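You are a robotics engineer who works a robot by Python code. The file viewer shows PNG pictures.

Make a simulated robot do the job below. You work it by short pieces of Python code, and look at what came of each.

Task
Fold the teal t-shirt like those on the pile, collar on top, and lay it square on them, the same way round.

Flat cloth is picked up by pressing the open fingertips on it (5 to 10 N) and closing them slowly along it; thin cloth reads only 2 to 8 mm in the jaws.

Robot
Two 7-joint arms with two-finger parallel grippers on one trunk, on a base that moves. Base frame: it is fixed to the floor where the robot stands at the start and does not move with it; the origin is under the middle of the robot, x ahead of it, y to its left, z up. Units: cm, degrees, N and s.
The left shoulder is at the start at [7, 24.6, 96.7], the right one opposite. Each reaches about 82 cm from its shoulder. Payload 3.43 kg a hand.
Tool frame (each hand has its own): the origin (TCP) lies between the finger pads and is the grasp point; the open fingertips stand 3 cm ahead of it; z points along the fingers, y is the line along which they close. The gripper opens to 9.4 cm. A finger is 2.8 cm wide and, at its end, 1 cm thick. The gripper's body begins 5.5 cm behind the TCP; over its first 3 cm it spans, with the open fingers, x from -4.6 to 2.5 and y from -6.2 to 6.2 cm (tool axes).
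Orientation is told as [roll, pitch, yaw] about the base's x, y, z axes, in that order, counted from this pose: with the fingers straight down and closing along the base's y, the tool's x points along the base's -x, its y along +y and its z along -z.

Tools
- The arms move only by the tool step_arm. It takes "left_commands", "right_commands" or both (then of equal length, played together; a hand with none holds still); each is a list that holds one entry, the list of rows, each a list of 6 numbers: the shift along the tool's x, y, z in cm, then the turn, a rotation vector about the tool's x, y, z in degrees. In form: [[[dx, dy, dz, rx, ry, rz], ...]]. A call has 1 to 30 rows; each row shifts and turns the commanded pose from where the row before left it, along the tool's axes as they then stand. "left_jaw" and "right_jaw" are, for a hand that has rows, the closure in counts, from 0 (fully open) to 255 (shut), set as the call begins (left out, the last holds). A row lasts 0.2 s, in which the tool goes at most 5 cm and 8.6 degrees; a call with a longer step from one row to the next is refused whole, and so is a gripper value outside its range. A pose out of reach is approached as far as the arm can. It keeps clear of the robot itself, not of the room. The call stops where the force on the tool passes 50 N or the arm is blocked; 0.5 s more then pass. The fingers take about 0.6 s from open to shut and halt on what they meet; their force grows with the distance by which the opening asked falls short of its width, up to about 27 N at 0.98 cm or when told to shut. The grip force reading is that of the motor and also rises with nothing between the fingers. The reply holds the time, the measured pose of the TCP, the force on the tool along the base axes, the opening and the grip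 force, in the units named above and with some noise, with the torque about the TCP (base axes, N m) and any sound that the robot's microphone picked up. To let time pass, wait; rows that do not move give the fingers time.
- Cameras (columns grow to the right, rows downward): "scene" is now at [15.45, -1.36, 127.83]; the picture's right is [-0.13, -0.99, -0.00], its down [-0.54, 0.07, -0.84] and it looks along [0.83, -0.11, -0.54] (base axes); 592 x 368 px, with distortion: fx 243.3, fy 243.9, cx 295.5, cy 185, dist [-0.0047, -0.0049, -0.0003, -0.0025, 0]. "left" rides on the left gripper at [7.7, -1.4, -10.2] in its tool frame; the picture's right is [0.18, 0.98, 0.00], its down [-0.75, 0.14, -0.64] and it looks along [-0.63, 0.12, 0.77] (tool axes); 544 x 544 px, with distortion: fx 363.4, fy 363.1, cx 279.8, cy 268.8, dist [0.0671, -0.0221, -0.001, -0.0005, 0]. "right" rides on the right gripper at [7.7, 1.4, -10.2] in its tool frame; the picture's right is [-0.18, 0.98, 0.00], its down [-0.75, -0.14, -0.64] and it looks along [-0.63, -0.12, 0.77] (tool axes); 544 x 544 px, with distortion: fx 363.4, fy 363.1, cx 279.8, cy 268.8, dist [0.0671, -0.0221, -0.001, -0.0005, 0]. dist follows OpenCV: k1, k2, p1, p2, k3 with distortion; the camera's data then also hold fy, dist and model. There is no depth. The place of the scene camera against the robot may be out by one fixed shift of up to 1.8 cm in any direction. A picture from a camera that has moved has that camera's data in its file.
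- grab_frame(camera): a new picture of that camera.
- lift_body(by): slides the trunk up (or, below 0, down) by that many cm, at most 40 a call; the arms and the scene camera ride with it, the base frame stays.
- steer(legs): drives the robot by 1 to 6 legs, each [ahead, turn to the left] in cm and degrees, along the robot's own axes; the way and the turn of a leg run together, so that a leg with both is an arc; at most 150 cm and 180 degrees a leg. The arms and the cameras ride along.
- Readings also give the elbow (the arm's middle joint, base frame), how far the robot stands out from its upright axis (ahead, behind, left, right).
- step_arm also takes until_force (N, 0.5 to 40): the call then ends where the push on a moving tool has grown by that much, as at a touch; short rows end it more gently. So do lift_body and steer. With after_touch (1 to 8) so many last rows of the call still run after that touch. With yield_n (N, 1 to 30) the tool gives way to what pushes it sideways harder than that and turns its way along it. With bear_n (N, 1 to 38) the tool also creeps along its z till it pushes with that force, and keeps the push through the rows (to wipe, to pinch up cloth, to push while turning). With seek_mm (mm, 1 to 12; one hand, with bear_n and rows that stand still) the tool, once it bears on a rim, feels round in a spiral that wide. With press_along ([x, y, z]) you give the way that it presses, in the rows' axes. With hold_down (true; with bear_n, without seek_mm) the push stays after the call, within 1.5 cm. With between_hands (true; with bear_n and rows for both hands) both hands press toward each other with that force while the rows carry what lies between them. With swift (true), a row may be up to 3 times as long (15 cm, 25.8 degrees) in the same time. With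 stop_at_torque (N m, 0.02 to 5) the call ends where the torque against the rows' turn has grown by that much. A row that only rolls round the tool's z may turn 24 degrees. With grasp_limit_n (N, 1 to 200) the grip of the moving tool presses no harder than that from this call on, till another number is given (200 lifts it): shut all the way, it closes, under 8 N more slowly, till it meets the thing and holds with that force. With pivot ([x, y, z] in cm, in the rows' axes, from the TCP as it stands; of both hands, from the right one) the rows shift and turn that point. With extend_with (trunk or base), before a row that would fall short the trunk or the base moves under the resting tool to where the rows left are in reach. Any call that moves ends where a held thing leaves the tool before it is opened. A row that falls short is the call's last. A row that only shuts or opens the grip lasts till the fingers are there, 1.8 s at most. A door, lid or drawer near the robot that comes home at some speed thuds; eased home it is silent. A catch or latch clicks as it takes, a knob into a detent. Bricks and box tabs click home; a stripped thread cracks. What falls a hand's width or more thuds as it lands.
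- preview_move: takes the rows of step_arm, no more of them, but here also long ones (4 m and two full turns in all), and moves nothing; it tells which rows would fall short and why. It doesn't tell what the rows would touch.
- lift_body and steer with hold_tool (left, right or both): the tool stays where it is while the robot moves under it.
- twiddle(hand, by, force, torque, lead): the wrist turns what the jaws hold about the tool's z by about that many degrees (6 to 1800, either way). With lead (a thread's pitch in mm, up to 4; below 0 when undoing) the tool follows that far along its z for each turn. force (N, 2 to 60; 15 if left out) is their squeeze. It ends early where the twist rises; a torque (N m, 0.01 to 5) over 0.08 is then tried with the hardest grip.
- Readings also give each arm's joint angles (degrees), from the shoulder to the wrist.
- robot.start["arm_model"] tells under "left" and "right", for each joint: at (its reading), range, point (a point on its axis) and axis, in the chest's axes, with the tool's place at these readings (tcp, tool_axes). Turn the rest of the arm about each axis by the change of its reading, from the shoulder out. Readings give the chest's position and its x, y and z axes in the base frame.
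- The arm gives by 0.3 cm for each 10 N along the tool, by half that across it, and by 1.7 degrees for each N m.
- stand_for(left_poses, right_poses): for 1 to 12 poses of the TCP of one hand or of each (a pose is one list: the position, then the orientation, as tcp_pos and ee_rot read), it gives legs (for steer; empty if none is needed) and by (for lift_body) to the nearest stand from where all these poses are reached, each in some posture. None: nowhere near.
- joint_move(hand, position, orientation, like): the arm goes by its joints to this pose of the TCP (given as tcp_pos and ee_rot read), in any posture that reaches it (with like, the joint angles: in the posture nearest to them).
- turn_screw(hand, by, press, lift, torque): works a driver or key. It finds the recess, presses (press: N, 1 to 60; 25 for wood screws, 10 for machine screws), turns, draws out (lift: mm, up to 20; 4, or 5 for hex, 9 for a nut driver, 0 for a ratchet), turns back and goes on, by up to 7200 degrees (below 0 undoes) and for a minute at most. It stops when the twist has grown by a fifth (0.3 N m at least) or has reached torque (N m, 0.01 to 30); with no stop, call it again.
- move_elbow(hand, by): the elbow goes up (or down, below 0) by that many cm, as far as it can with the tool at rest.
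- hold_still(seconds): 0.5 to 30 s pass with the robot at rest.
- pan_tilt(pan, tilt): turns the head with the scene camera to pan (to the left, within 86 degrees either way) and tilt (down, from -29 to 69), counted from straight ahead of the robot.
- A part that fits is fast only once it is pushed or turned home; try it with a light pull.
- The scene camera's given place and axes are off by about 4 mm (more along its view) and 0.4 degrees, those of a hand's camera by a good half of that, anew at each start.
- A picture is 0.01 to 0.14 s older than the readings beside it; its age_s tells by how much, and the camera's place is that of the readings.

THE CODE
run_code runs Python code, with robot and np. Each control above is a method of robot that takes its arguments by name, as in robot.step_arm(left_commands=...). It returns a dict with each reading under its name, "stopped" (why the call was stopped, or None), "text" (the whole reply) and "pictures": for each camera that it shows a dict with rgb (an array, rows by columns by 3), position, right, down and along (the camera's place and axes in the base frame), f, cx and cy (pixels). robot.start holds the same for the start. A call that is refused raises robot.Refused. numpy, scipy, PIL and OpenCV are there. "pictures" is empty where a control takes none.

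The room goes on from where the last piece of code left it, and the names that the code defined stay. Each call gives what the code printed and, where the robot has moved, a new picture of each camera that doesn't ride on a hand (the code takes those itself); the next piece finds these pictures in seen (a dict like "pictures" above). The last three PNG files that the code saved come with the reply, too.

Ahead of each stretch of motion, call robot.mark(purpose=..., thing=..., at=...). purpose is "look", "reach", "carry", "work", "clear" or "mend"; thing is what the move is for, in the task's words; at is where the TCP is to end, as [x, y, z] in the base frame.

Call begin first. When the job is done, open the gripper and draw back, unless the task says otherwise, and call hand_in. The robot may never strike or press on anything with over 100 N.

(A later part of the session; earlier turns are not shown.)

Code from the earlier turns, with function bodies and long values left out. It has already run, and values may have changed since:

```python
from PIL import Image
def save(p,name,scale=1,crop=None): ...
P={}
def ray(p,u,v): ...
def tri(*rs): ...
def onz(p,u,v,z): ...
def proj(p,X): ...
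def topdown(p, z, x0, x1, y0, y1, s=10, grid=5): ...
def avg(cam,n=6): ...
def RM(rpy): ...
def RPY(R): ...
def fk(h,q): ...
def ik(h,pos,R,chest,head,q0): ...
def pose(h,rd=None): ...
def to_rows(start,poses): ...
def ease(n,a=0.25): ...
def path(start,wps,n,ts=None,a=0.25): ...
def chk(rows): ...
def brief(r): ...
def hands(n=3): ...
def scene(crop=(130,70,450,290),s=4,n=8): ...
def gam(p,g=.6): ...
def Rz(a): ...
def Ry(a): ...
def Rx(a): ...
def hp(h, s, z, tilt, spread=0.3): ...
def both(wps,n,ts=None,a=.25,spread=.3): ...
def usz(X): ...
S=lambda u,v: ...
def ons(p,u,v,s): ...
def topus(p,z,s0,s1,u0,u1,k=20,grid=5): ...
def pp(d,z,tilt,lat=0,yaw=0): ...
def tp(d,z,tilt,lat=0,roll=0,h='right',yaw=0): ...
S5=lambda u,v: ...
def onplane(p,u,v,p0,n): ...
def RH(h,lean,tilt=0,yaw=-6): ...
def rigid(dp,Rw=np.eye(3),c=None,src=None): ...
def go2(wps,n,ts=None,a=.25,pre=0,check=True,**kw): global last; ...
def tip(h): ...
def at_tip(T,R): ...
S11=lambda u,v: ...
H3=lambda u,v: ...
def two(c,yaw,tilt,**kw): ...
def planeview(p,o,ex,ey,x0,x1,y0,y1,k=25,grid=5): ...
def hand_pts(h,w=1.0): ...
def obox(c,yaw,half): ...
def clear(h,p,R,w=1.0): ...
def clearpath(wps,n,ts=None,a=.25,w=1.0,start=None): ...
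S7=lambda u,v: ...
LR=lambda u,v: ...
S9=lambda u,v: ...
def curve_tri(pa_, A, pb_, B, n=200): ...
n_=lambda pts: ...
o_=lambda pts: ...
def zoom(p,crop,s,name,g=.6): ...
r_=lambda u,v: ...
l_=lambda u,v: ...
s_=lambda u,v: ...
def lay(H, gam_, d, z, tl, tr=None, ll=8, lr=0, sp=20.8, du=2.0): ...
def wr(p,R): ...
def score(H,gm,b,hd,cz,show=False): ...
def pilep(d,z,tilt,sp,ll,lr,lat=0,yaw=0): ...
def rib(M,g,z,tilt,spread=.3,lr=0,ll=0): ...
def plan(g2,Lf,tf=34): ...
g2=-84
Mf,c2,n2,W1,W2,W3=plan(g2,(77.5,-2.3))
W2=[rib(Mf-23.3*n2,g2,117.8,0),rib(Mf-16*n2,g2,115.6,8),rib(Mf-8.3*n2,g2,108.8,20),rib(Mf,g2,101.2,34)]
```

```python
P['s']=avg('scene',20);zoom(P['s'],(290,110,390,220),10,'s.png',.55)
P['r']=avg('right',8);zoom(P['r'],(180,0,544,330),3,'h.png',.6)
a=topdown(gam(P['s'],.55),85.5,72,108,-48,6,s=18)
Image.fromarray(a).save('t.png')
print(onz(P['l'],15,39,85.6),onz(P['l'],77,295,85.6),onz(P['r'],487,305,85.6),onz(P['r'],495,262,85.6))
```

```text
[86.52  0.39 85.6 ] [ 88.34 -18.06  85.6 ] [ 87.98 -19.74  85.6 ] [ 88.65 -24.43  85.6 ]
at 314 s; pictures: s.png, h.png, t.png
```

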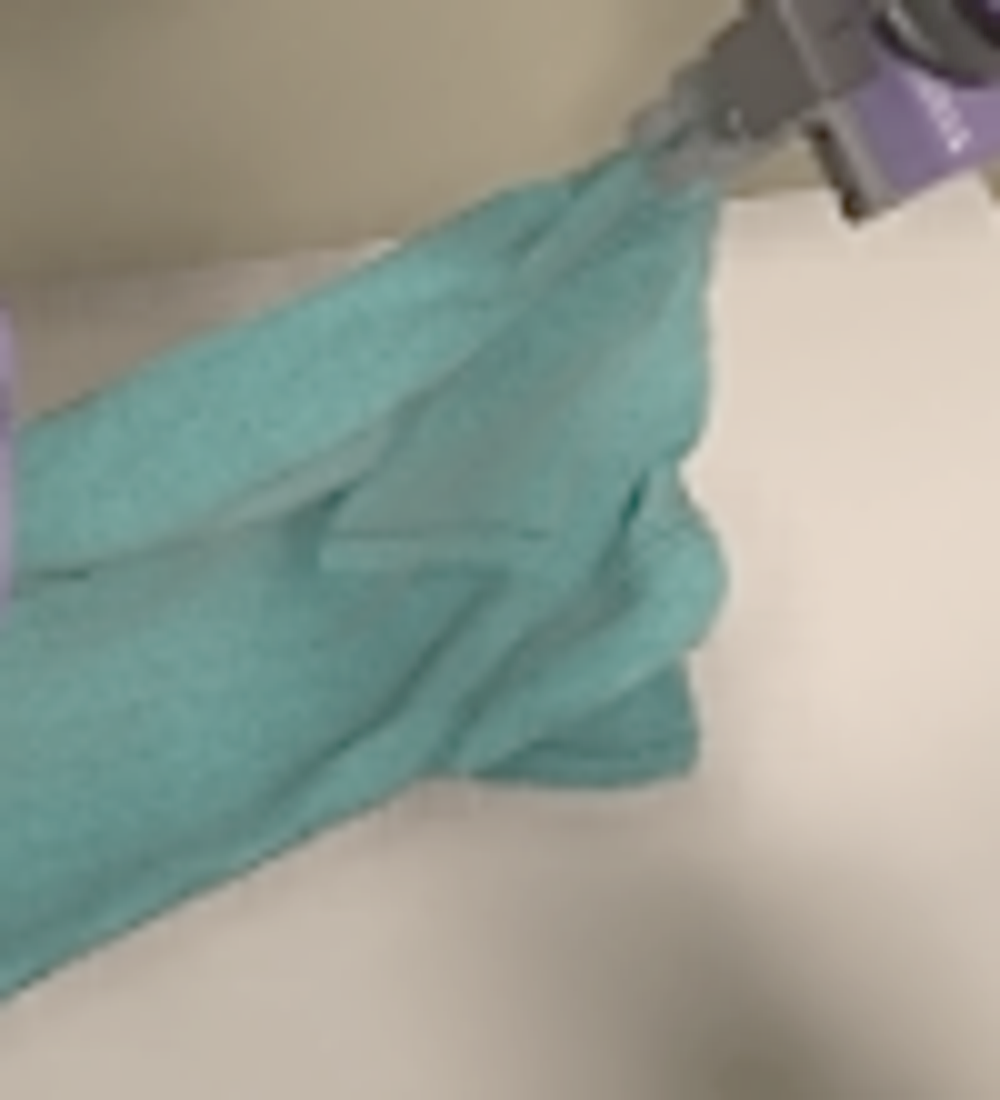

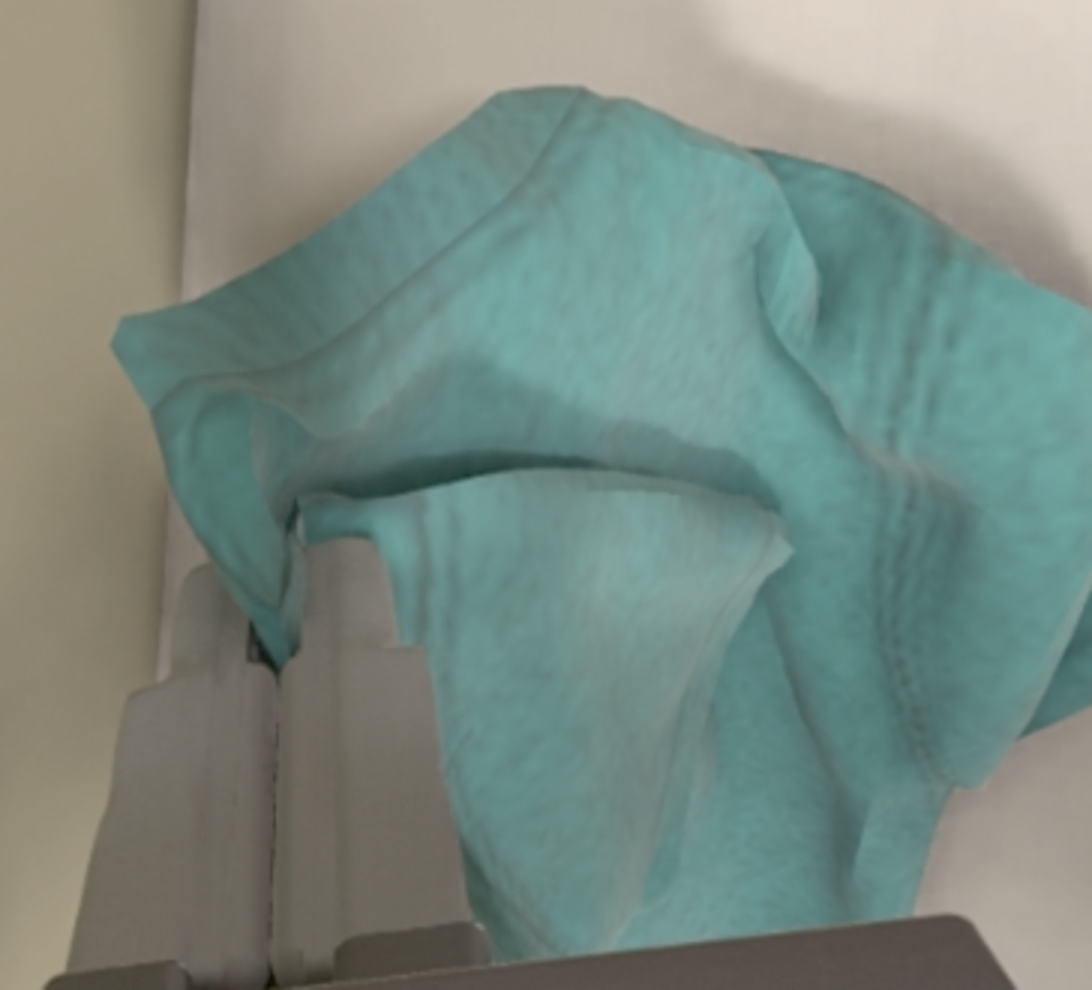

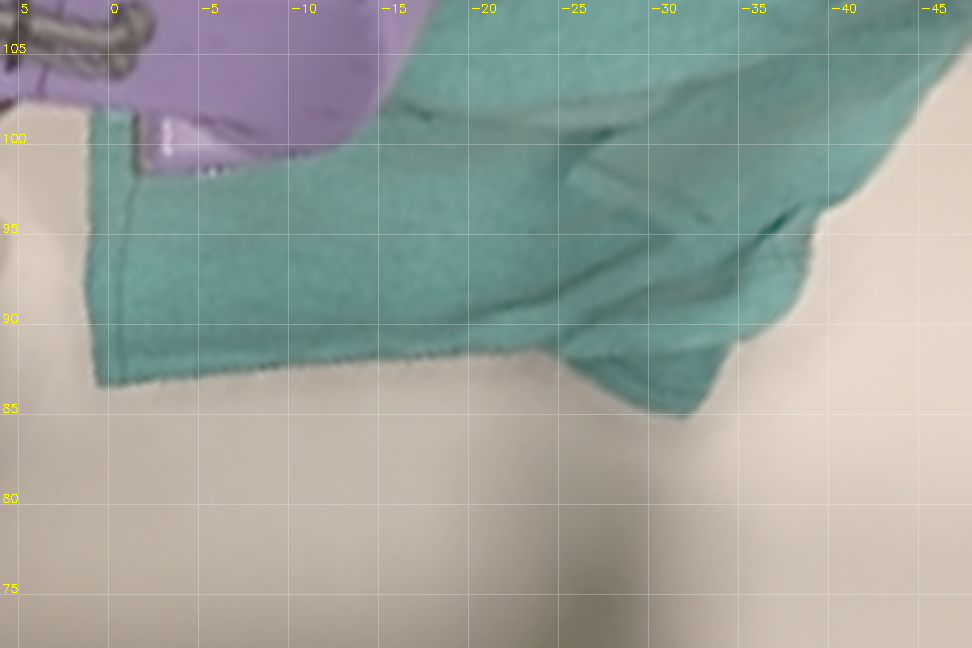

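```python
for t1,t2 in [(48,50),(55,58),(62,62)]:
    Wh=[rib(Mf-.8*n2,g2,106.8,t1),rib(Mf+2.5*n2,g2,104.6,t2),rib(Mf+5*n2,g2,101.2,t2)]
    print(t1,t2);clearpath(Wh,14)
    go2(Wh,14,check=False)
```

```text
48 50
left {'shelf': np.float64(14.1), 'poster': np.float64(15.5), 'wall': np.float64(20.0), 'tray': np.float64(10.9), 'pile': np.float64(13.7), 'table': np.float64(14.9)}
right {'shelf': np.float64(2.2), 'poster': np.float64(4.2), 'wall': np.float64(5.9), 'tray': np.float64(41.4), 'pile': np.float64(43.5), 'table': np.float64(14.9)}
every row is in reach [(np.float64(1.99), np.float64(2.7)), (np.float64(1.99), np.float64(2.69))]
55 58
left {'shelf': np.float64(15.5), 'poster': np.float64(16.8), 'wall': np.float64(20.2), 'tray': np.float64(10.8), 'pile': np.float64(13.6), 'table': np.float64(14.7)}
right {'shelf': np.float64(3.6), 'poster': np.float64(5.6), 'wall': np.float64(6.1), 'tray': np.float64(41.0), 'pile': np.float64(43.5), 'table': np.float64(14.7)}
every row is in reach [(np.float64(2.47), np.float64(3.36)), (np.float64(2.46), np.float64(3.35))]
62 62
left {'shelf': np.float64(16.0), 'poster': np.float64(17.3), 'wall': np.float64(20.3), 'tray': np.float64(10.2), 'pile': np.float64(13.5), 'table': np.float64(14.5)}
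right {'shelf': np.float64(3.9), 'poster': np.float64(5.9), 'wall': np.float64(6.1), 'tray': np.float64(40.8), 'pile': np.float64(43.4), 'table': np.float64(14.5)}
every row is in reach [(np.float64(2.53), np.float64(4.02)), (np.float64(2.54), np.float64(4.01))]
at 314 s; pictures: scene
```

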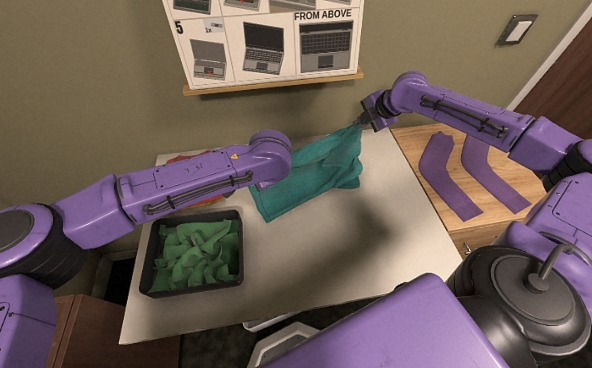

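```python
robot.mark(purpose='mend',thing='teal t-shirt (buckle in the far sleeve)',at=list(map(float,rib(Mf+5*n2,g2,101.2,58)['right'][0])))
ok=go2([rib(Mf-.6*n2,g2,107.2,55)],7)
P['s']=avg('scene',16);zoom(P['s'],(270,100,400,230),8,'s.png',.55)
P['r']=avg('right',6);zoom(P['r'],(180,0,544,330),2.5,'h.png',.6)
```

```text
every row is in reach [(np.float64(1.03), np.float64(4.05)), (np.float64(1.05), np.float64(4.03))]
t 315.4 stopped: None
left [90.34, -0.99, 108.87] [55.3, -0.1, -84.0] F [0.7, -0.3, -1.2] w 0.64 g 21.6 q [95.1, -3.9, 77.9, 94.5, -99.8, -116.2, 57.9]
right [94.15, -36.87, 108.9] [-54.8, 0.2, 95.8] F [0.4, 0.2, 0.6] w 0.5 g 27.2 q [80.1, 96.8, 91.0, 110.5, -96.0, -31.4, -67.8]
at 316 s; pictures: scene, s.png, h.png
```

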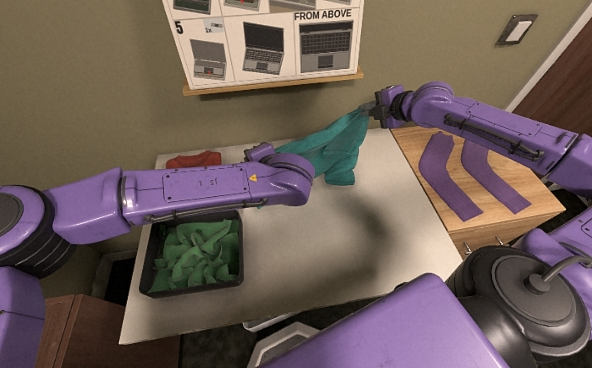

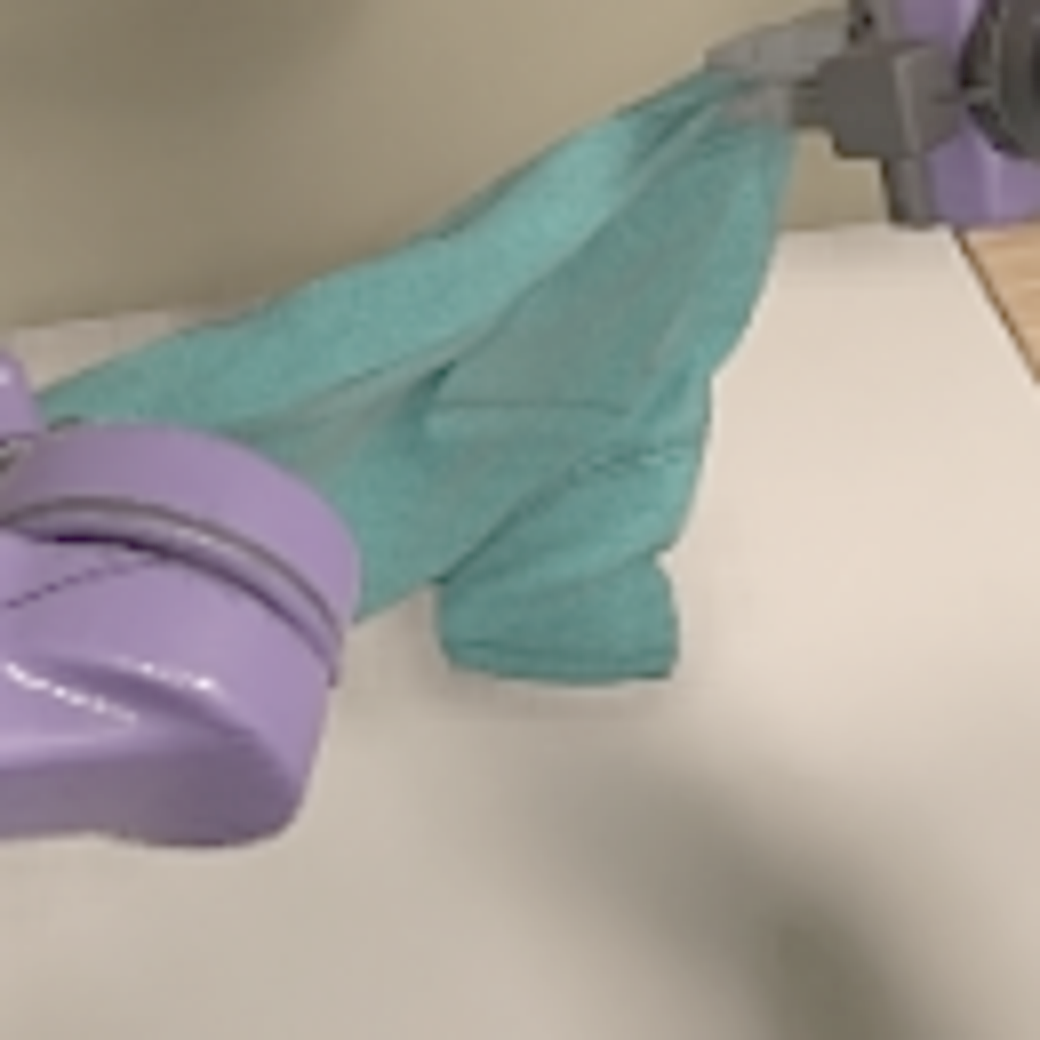

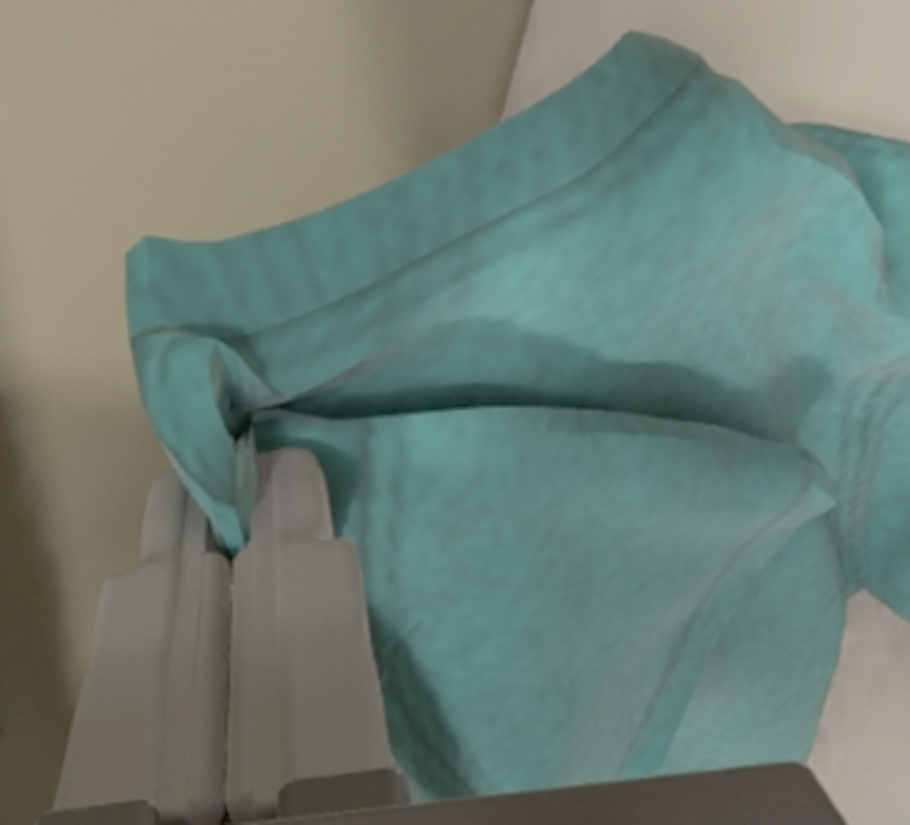

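```python
Wh=[rib(Mf+3.2*n2,g2,105.2,58),rib(Mf+6.4*n2,g2,101.4,58)]
clearpath(Wh,9)
ok=go2(Wh,9)
P['s']=avg('scene',16);zoom(P['s'],(240,100,400,240),7,'s.png',.55)
hands(3)
Image.fromarray(topdown(gam(P['s'],.55),85.5,72,112,-48,6,s=18)).save('t.png')
```

```text
left {'shelf': np.float64(14.2), 'poster': np.float64(15.5), 'wall': np.float64(18.9), 'tray': np.float64(10.7), 'pile': np.float64(13.5), 'table': np.float64(14.9)}
right {'shelf': np.float64(2.4), 'poster': np.float64(4.5), 'wall': np.float64(4.8), 'tray': np.float64(41.0), 'pile': np.float64(43.1), 'table': np.float64(14.9)}
every row is in reach [(np.float64(1.39), np.float64(0.86)), (np.float64(1.39), np.float64(1.03))]
t 318.6 stopped: None
left [97.25, -0.22, 103.02] [58.1, 0.1, -83.9] F [0.4, -0.5, -0.9] w 0.64 g 21.4 q [89.1, -5.0, 71.3, 81.1, -115.5, -100.4, 48.6]
right [101.06, -36.09, 103.05] [-58.0, 0.1, 95.9] F [0.4, 0.7, 1.1] w 0.5 g 27.0 q [71.8, 81.5, 91.2, 95.1, -109.8, -19.3, -62.1]
at 319 s; pictures: scene, s.png, h.png, t.png
```

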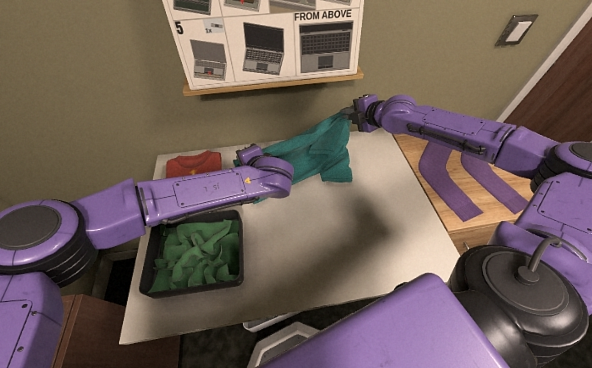

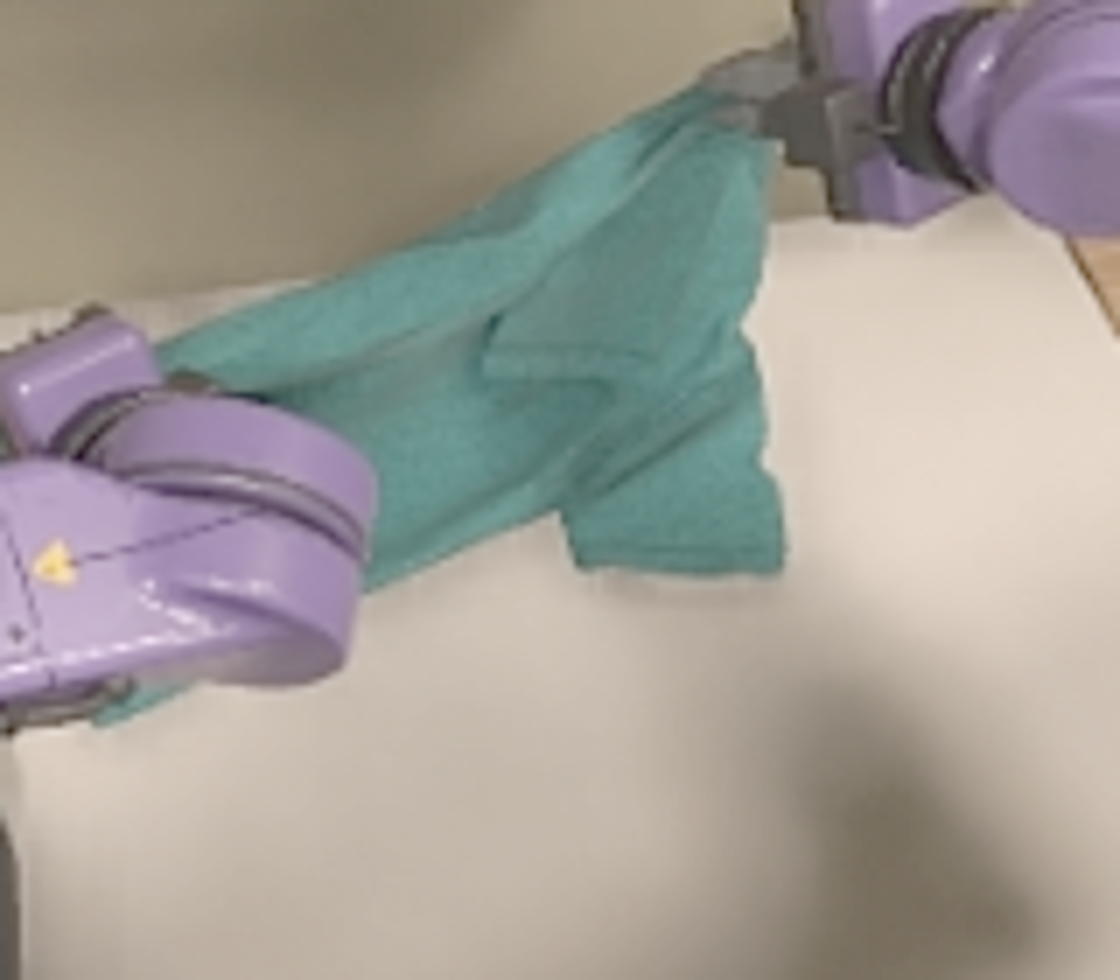

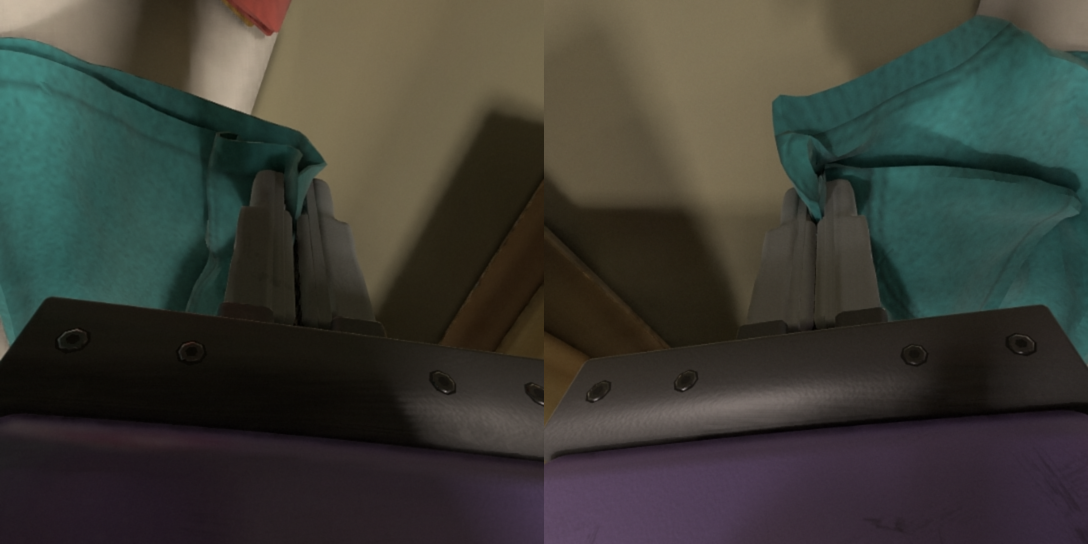

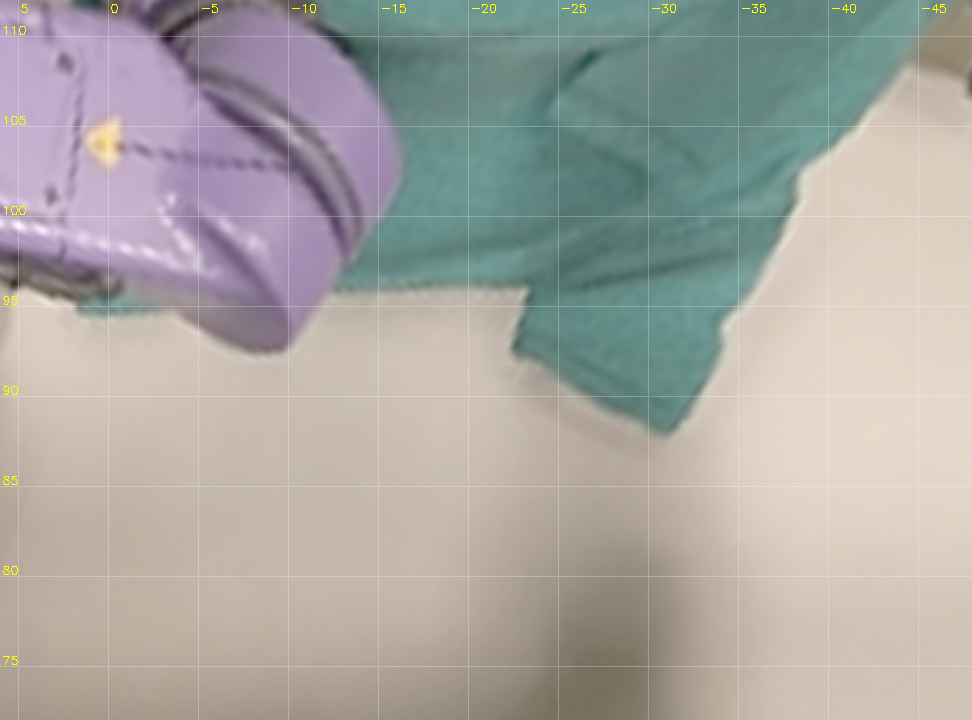

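```python
W3=[rib(Mf+3.3*n2,g2,99.0,56),rib(Mf-.3*n2,g2,95.0,54),rib(Mf-4.0*n2,g2,89.9,52),rib(Mf-6.6*n2,g2,87.1,50)]
clearpath(W3,16)
robot.mark(purpose='work',thing='teal t-shirt (fold both sides under)',at=list(map(float,W3[-1]['right'][0])))
ok=go2(W3,16)
P['s']=avg('scene',16);zoom(P['s'],(230,110,410,250),6,'s.png',.55)
hands(3)
Image.fromarray(topdown(gam(P['s'],.55),86.2,76,112,-48,8,s=18)).save('t.png')
```

```text
left {'shelf': np.float64(14.3), 'poster': np.float64(15.7), 'wall': np.float64(19.0), 'tray': np.float64(4.1), 'pile': np.float64(11.2), 'table': np.float64(0.8)}
right {'shelf': np.float64(3.3), 'poster': np.float64(5.4), 'wall': np.float64(4.9), 'tray': np.float64(40.1), 'pile': np.float64(43.0), 'table': np.float64(0.8)}
right hand would fall short: row 15 (row 15: joint 3, 5 at its end (1 is at the shoulder); short by 0.8 cm and 0.0 degrees; another posture of the arm reaches the last pose; with extend_with the robot looks for a place from which the rows are in reach) [(np.float64(1.6), np.float64(0.76)), (np.float64(1.6), np.float64(0.75))]
at 319 s; pictures: scene, s.png, h.png, t.png
```

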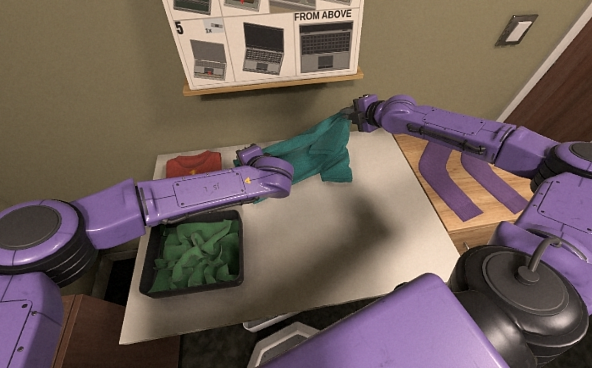

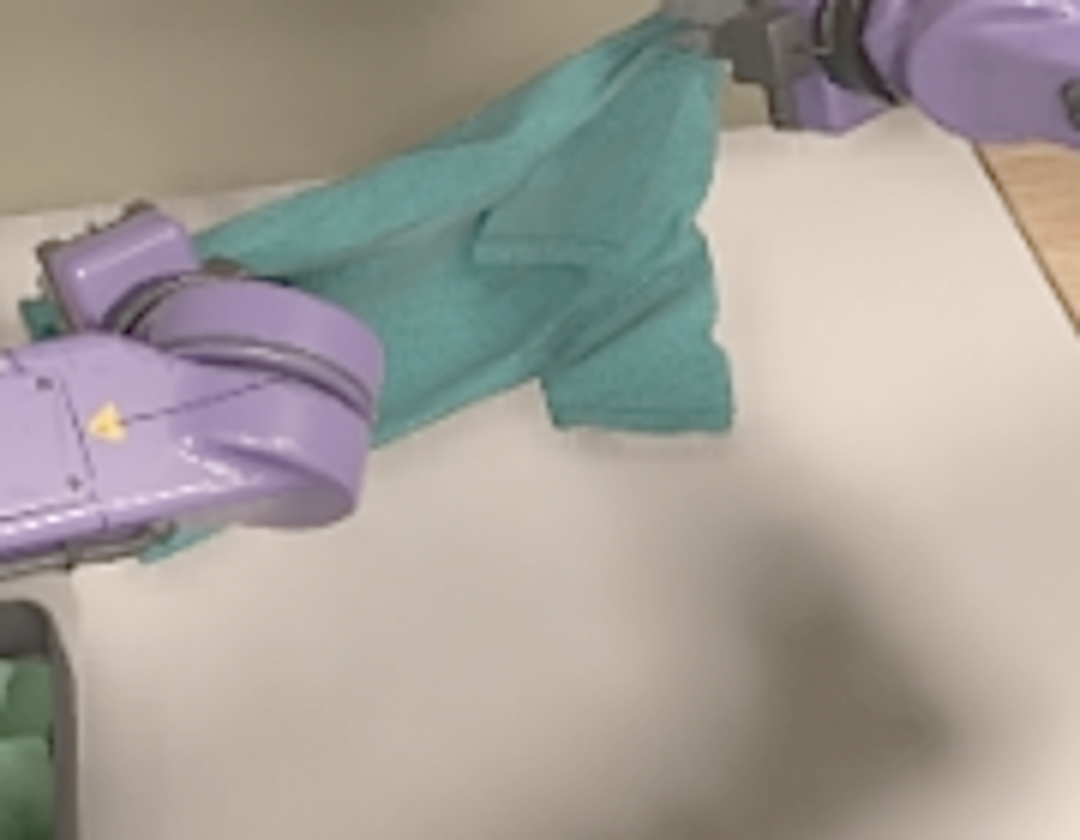

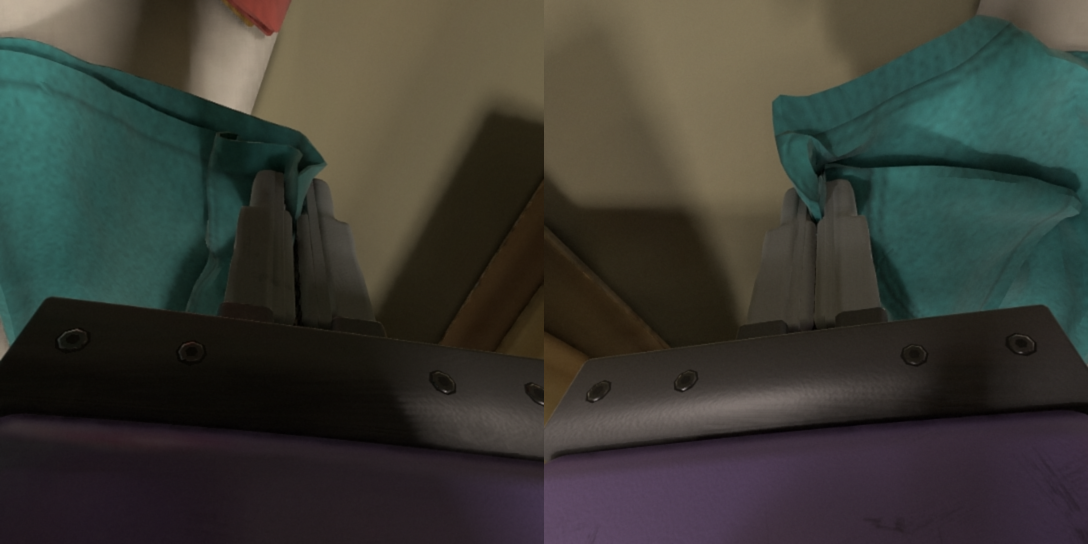

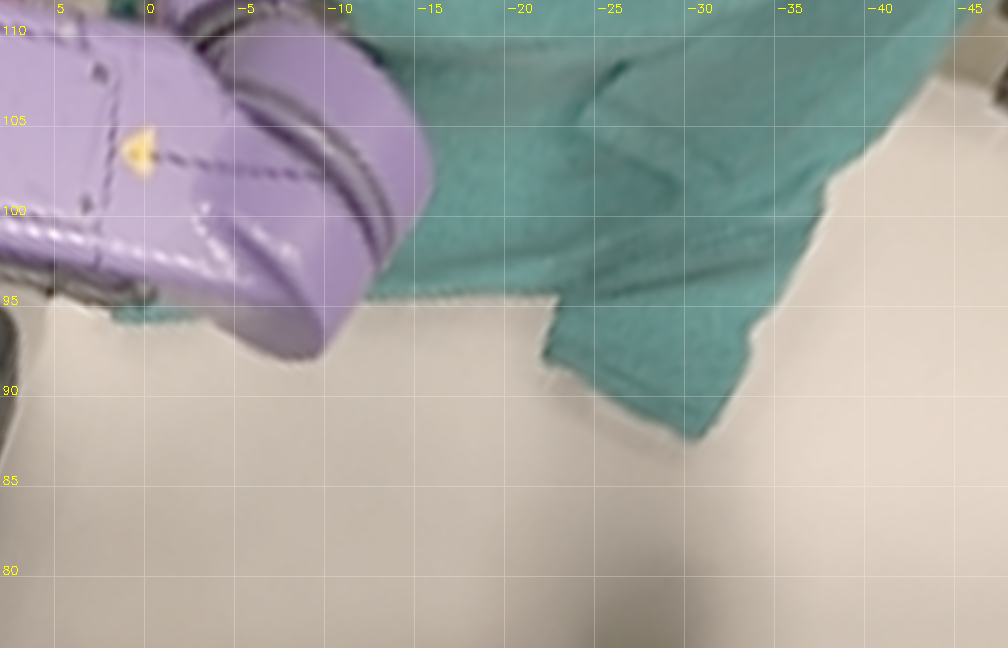

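```python
def w3(tl,lr):
    S=[(3.3,99.0),(-.3,95.0),(-4.0,89.9),(-6.6,87.1)]
    return [rib(Mf+s*n2,g2,z,58+(tl-58)*min(1,(i+1)/3),lr=lr*(i+1)/4) for i,(s,z) in enumerate(S)]
for tl,lr in [(46,0),(50,8),(50,-8),(44,5),(54,0)]:
    print(tl,lr);go2(w3(tl,lr),16,check=False)
```

```text
46 0
every row is in reach [(np.float64(1.58), np.float64(1.5)), (np.float64(1.58), np.float64(1.45))]
50 8
every row is in reach [(np.float64(1.6), np.float64(1.01)), (np.float64(1.6), np.float64(1.23))]
50 -8
right hand would fall short: row 14 (row 14: joint 3, 5 at its end (1 is at the shoulder); short by 1.2 cm and 1.0 degrees; another posture of the arm reaches the last pose; with extend_with the robot looks for a place from which the rows are in reach) [(np.float64(1.6), np.float64(1.01)), (np.float64(1.6), np.float64(1.17))]
44 5
every row is in reach [(np.float64(1.57), np.float64(1.76)), (np.float64(1.58), np.float64(1.77))]
54 0
right hand would fall short: row 12, 13, 14 (row 12: joint 3, 5 at its end (1 is at the shoulder); short by 1.5 cm and 0.0 degrees; another posture of the arm reaches the last pose; with extend_with the robot looks for a place from which the rows are in reach) [(np.float64(1.61), np.float64(0.52)), (np.float64(1.62), np.float64(0.48))]
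at 319 s; pictures: scene
```

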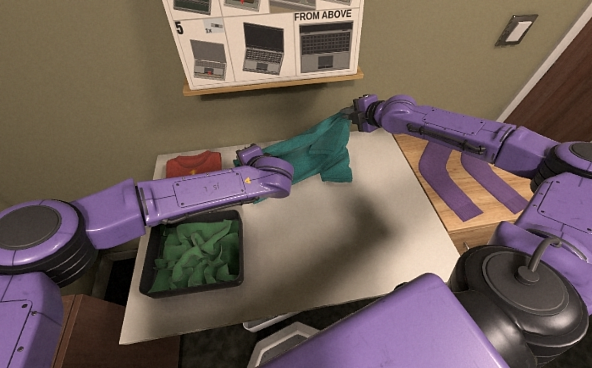

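```python
W3=w3(46,2)
clearpath(W3,16)
ok=go2(W3,16)
P['s']=avg('scene',16);zoom(P['s'],(230,110,410,250),6,'s.png',.55)
hands(3)
Image.fromarray(topdown(gam(P['s'],.55),86.2,76,112,-48,8,s=18)).save('t.png')
```

```text
left {'shelf': np.float64(14.3), 'poster': np.float64(15.7), 'wall': np.float64(19.0), 'tray': np.float64(4.4), 'pile': np.float64(11.1), 'table': np.float64(0.8)}
right {'shelf': np.float64(3.3), 'poster': np.float64(5.3), 'wall': np.float64(4.9), 'tray': np.float64(40.4), 'pile': np.float64(43.1), 'table': np.float64(0.8)}
every row is in reach [(np.float64(1.58), np.float64(1.5)), (np.float64(1.58), np.float64(1.47))]
t 322.7 stopped: None
left [84.65, -1.55, 89.22] [46.0, 0.0, -84.0] F [1.3, 0.0, -0.6] w 0.64 g 21.6 q [75.3, -10.5, 63.8, 84.5, -113.8, -103.8, 62.6]
right [88.53, -37.62, 89.21] [-46.1, -1.5, 97.6] F [0.0, 0.9, 1.4] w 0.5 g 27.4 q [63.5, 89.6, 78.2, 100.5, -115.9, -7.8, -64.5]
at 323 s; pictures: scene, s.png, h.png, t.png
```

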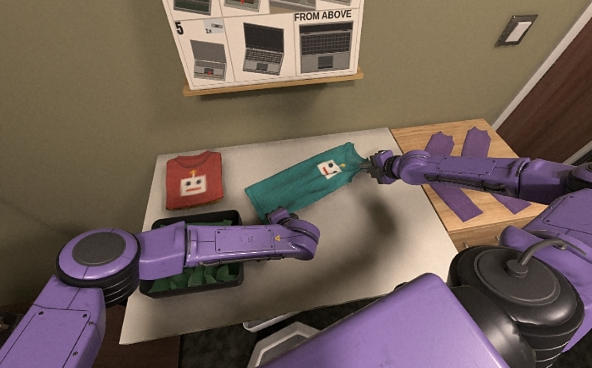

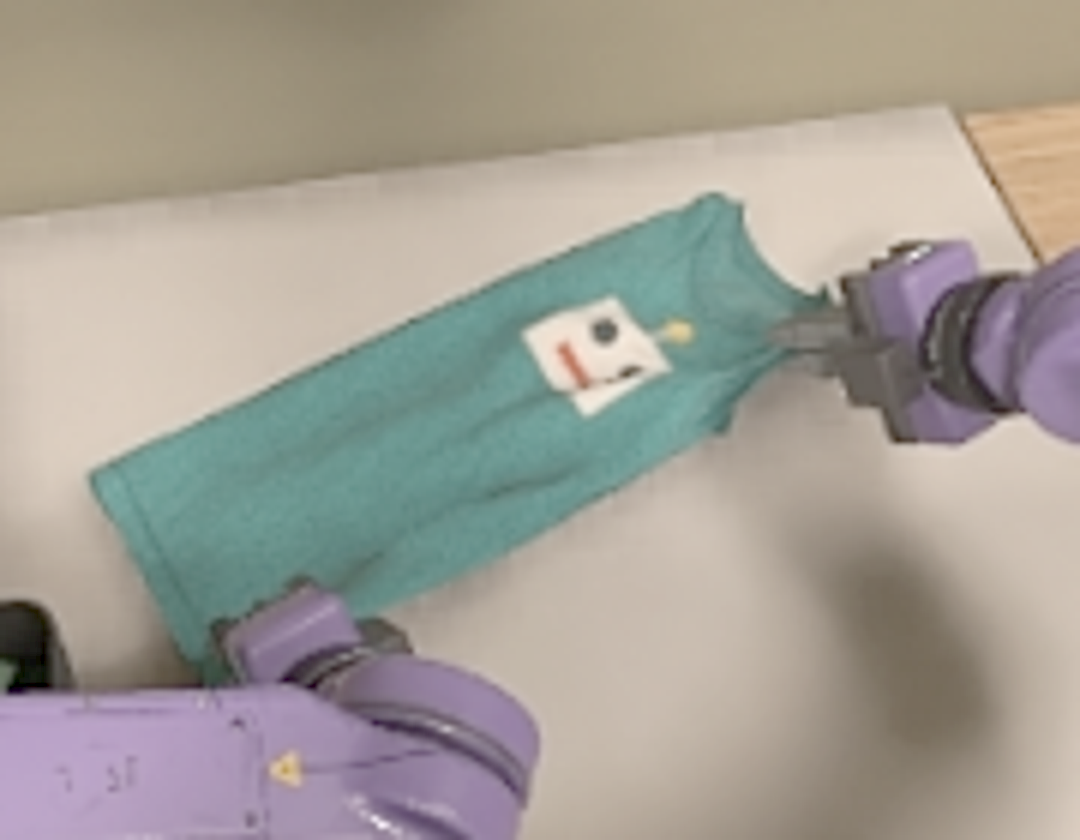

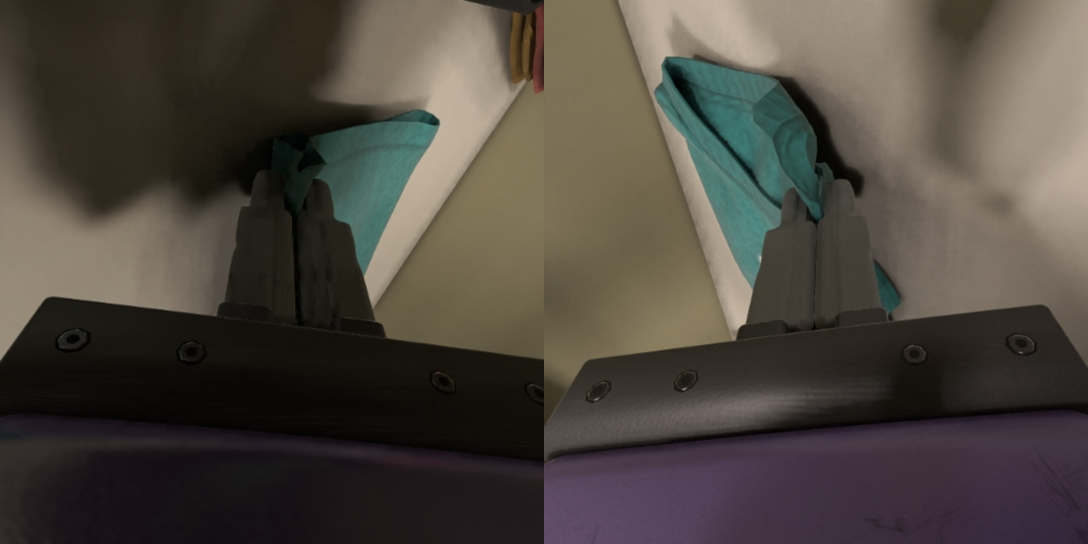

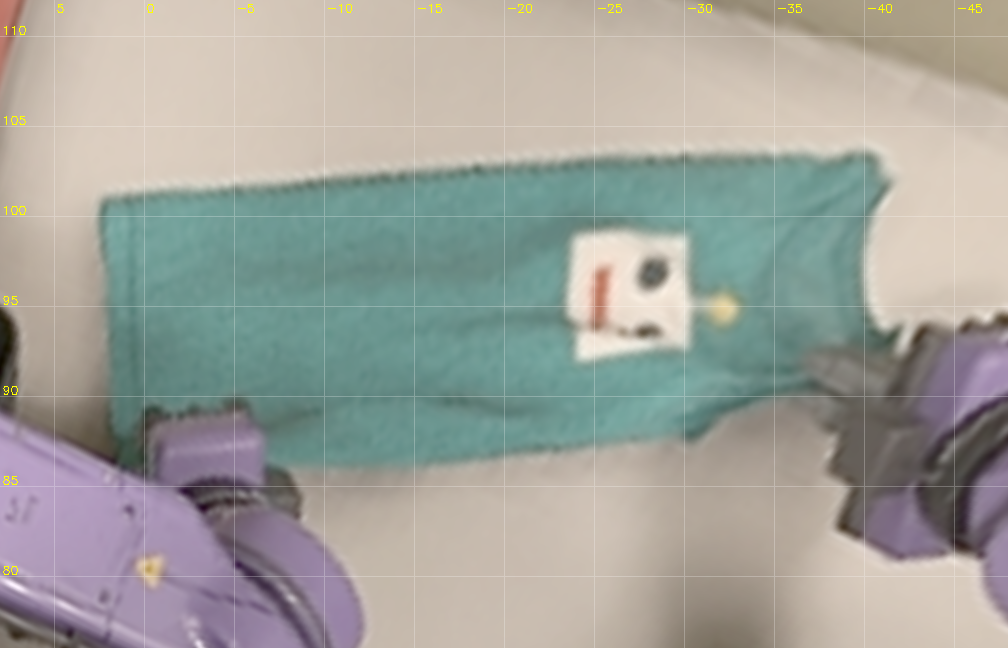

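```python
n23=np.r_[n2,0];c23=np.r_[c2,0]
tl_,tr_=tip('left'),tip('right')
for tl,lr in [(46,4),(43,6),(40,8)]:
    w={'left':at_tip(tl_-1.3*n23,RH('left',0,46,g2+90-2)),'right':at_tip(tr_-3.2*n23-.05*c23+[0,0,.1],RH('right',lr,tl,g2+90-2))}
    if go2([w],5): break
P['s']=avg('scene',16)
hands(3)
Image.fromarray(topdown(gam(P['s'],.55),86.2,76,112,-48,8,s=18)).save('t.png')
```

```text
every row is in reach [(np.float64(0.34), np.float64(0.53)), (np.float64(0.84), np.float64(0.39))]
t 324.3 stopped: None
left [83.36, -1.56, 89.18] [46.0, 0.1, -86.0] F [0.5, -0.1, -0.6] w 0.64 g 21.4 q [75.8, -10.3, 62.9, 87.3, -114.2, -104.3, 63.5]
right [85.34, -37.95, 89.2] [-46.2, -2.7, 97.0] F [0.5, 0.4, 0.7] w 0.5 g 26.8 q [63.6, 94.6, 75.5, 104.7, -120.7, -4.9, -61.6]
at 324 s; pictures: scene, h.png, t.png
```

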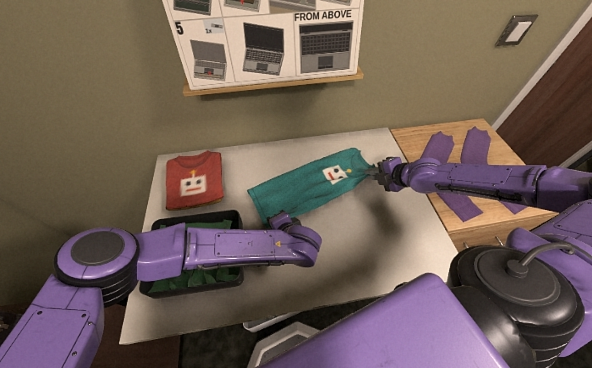

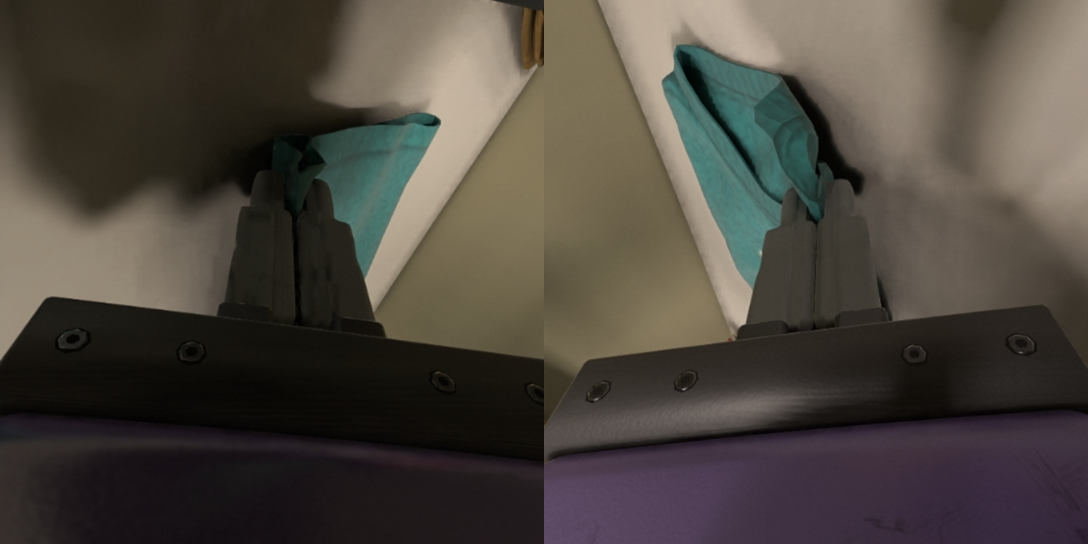

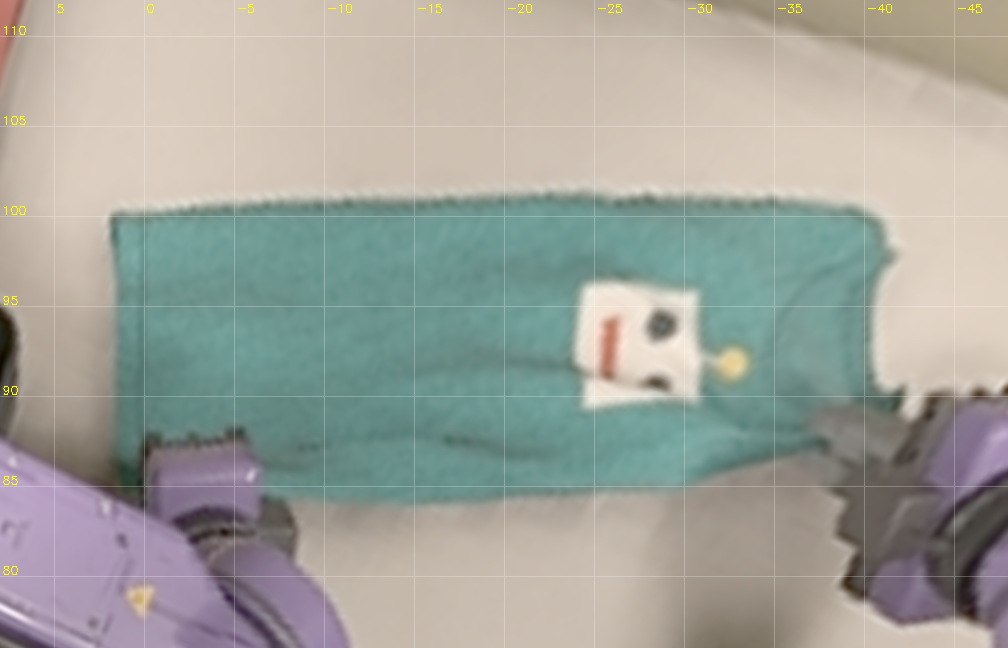

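```python
pl,Rl_=pose('left');pr,Rr_=pose('right')
out=-n23*np.cos(np.radians(25))+np.array([0,0,np.sin(np.radians(25))])
wps=[{'left':(pl+5*out,Rl_),'right':(pr+5*out,Rr_)},
     {'left':at_tip((80,-1,101),RH('left',0,15,12)),'right':at_tip((80,-33,101),RH('right',6,15,10))}]
clearpath(wps,14,[.42,1],w=2.6)
robot.mark(purpose='clear',thing='teal t-shirt',at=list(map(float,wps[-1]['right'][0])))
ok=go2(wps,14,[.42,1],pre=3,left_jaw=185,right_jaw=185)
P['s']=avg('scene',16)
Image.fromarray(topdown(gam(P['s'],.55),86.2,76,112,-48,8,s=18)).save('t.png')
```

```text
left {'shelf': np.float64(25.5), 'poster': np.float64(26.7), 'wall': np.float64(31.6), 'tray': np.float64(4.5), 'pile': np.float64(14.2), 'table': np.float64(0.2)}
right {'shelf': np.float64(16.3), 'poster': np.float64(18.0), 'wall': np.float64(19.0), 'tray': np.float64(39.9), 'pile': np.float64(45.1), 'table': np.float64(0.2)}
every row is in reach [(np.float64(2.57), np.float64(5.22)), (np.float64(2.8), np.float64(5.21))]
t 328.9 stopped: None
left [79.28, -1.16, 103.97] [15.0, -0.2, -78.0] F [-0.3, 0.1, -1.1] w 2.54 g 0.1 q [84.7, -1.3, 89.6, 96.7, -69.7, -117.7, 60.5]
right [79.27, -33.42, 103.91] [-14.9, -5.8, 101.5] F [-0.1, 0.1, 0.4] w 2.6 g 0.1 q [66.8, 105.0, 105.0, 121.2, -62.1, -77.1, -65.4]
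at 329 s; pictures: scene, t.png
```

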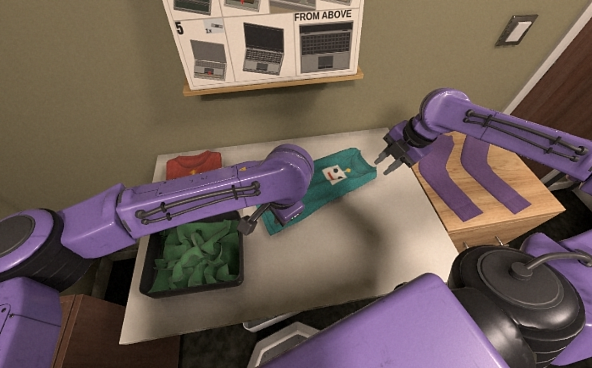

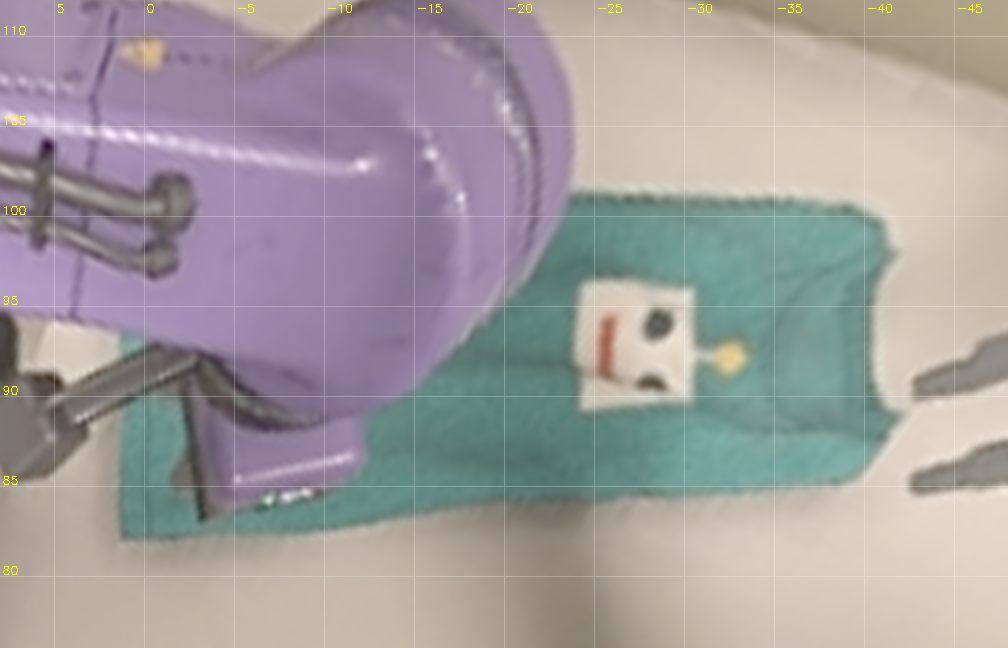

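```python
wps=[{'left':at_tip((90,-6,98.5),RH('left',2,0,-80)),'right':at_tip((84.5,-22,98.5),RH('right',12,0,-80))}]
clearpath(wps,18,w=9.4)
robot.mark(purpose='reach',thing='teal t-shirt (middle fold)',at=[87.4,-19.2,89.0])
ok=go2(wps,18,left_jaw=0,right_jaw=0)
if ok:
    last=robot.steer(legs=[[0,-43]],hold_tool='both');brief(last);print(last['text'][-330:])
    last=robot.pan_tilt(pan=15,tilt=50)
    hands(3)
```

```text
left {'shelf': np.float64(8.6), 'poster': np.float64(9.8), 'wall': np.float64(17.6), 'tray': np.float64(9.6), 'pile': np.float64(15.2), 'table': np.float64(13.3)}
right {'shelf': np.float64(15.7), 'poster': np.float64(17.0), 'wall': np.float64(22.8), 'tray': np.float64(24.4), 'pile': np.float64(30.0), 'table': np.float64(13.0)}
every row is in reach [(np.float64(0.89), np.float64(6.88)), (np.float64(0.92), np.float64(6.66))]
t 333.0 stopped: None
left [90.04, -6.0, 101.39] [0.0, -2.0, -169.9] F [-0.5, 0.1, 0.1] w 9.35 g 0.1 q [73.3, -18.9, 108.2, 47.7, -75.5, -118.9, -65.2]
right [83.88, -22.12, 101.49] [0.3, -12.2, 9.8] F [0.8, -0.8, 0.9] w 9.4 g 0.1 q [66.5, 82.8, 105.5, 124.4, -76.7, -88.7, 57.2]
t 339.9 stopped: None
left [90.15, -5.72, 101.41] [0.0, -2.2, -169.9] F [-0.4, -0.5, -0.3] w 9.35 g 0.0 q [61.6, 54.8, 115.4, 109.6, -62.4, -118.4, -34.8]
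right [84.02, -21.92, 101.45] [0.3, -12.0, 10.0] F [0.1, -0.3, 0.3] w 9.4 g 0.0 q [72.7, 7.6, 104.3, 75.1, -79.7, -102.2, 41.5]
7, -102.2, 41.5]
right_elbow: [47.8, -31.4, 117.2]
trunk travel left (down, up): [-83.1, 0.9]
robot x, y, heading: [40.63, 11.26, -44.7]
stands out: [60.0, 27.0, 54.0, 33.0]
chest position: [40.79, 11.42, 125.11]
chest axes: [[0.7138, -0.7003, -0.0001], [0.7003, 0.7138, -0.0001], [0.0002, 0.0, 1.0]]
head pan, tilt: [-25.1, 55.0]
at 341 s; pictures: scene, h.png
```

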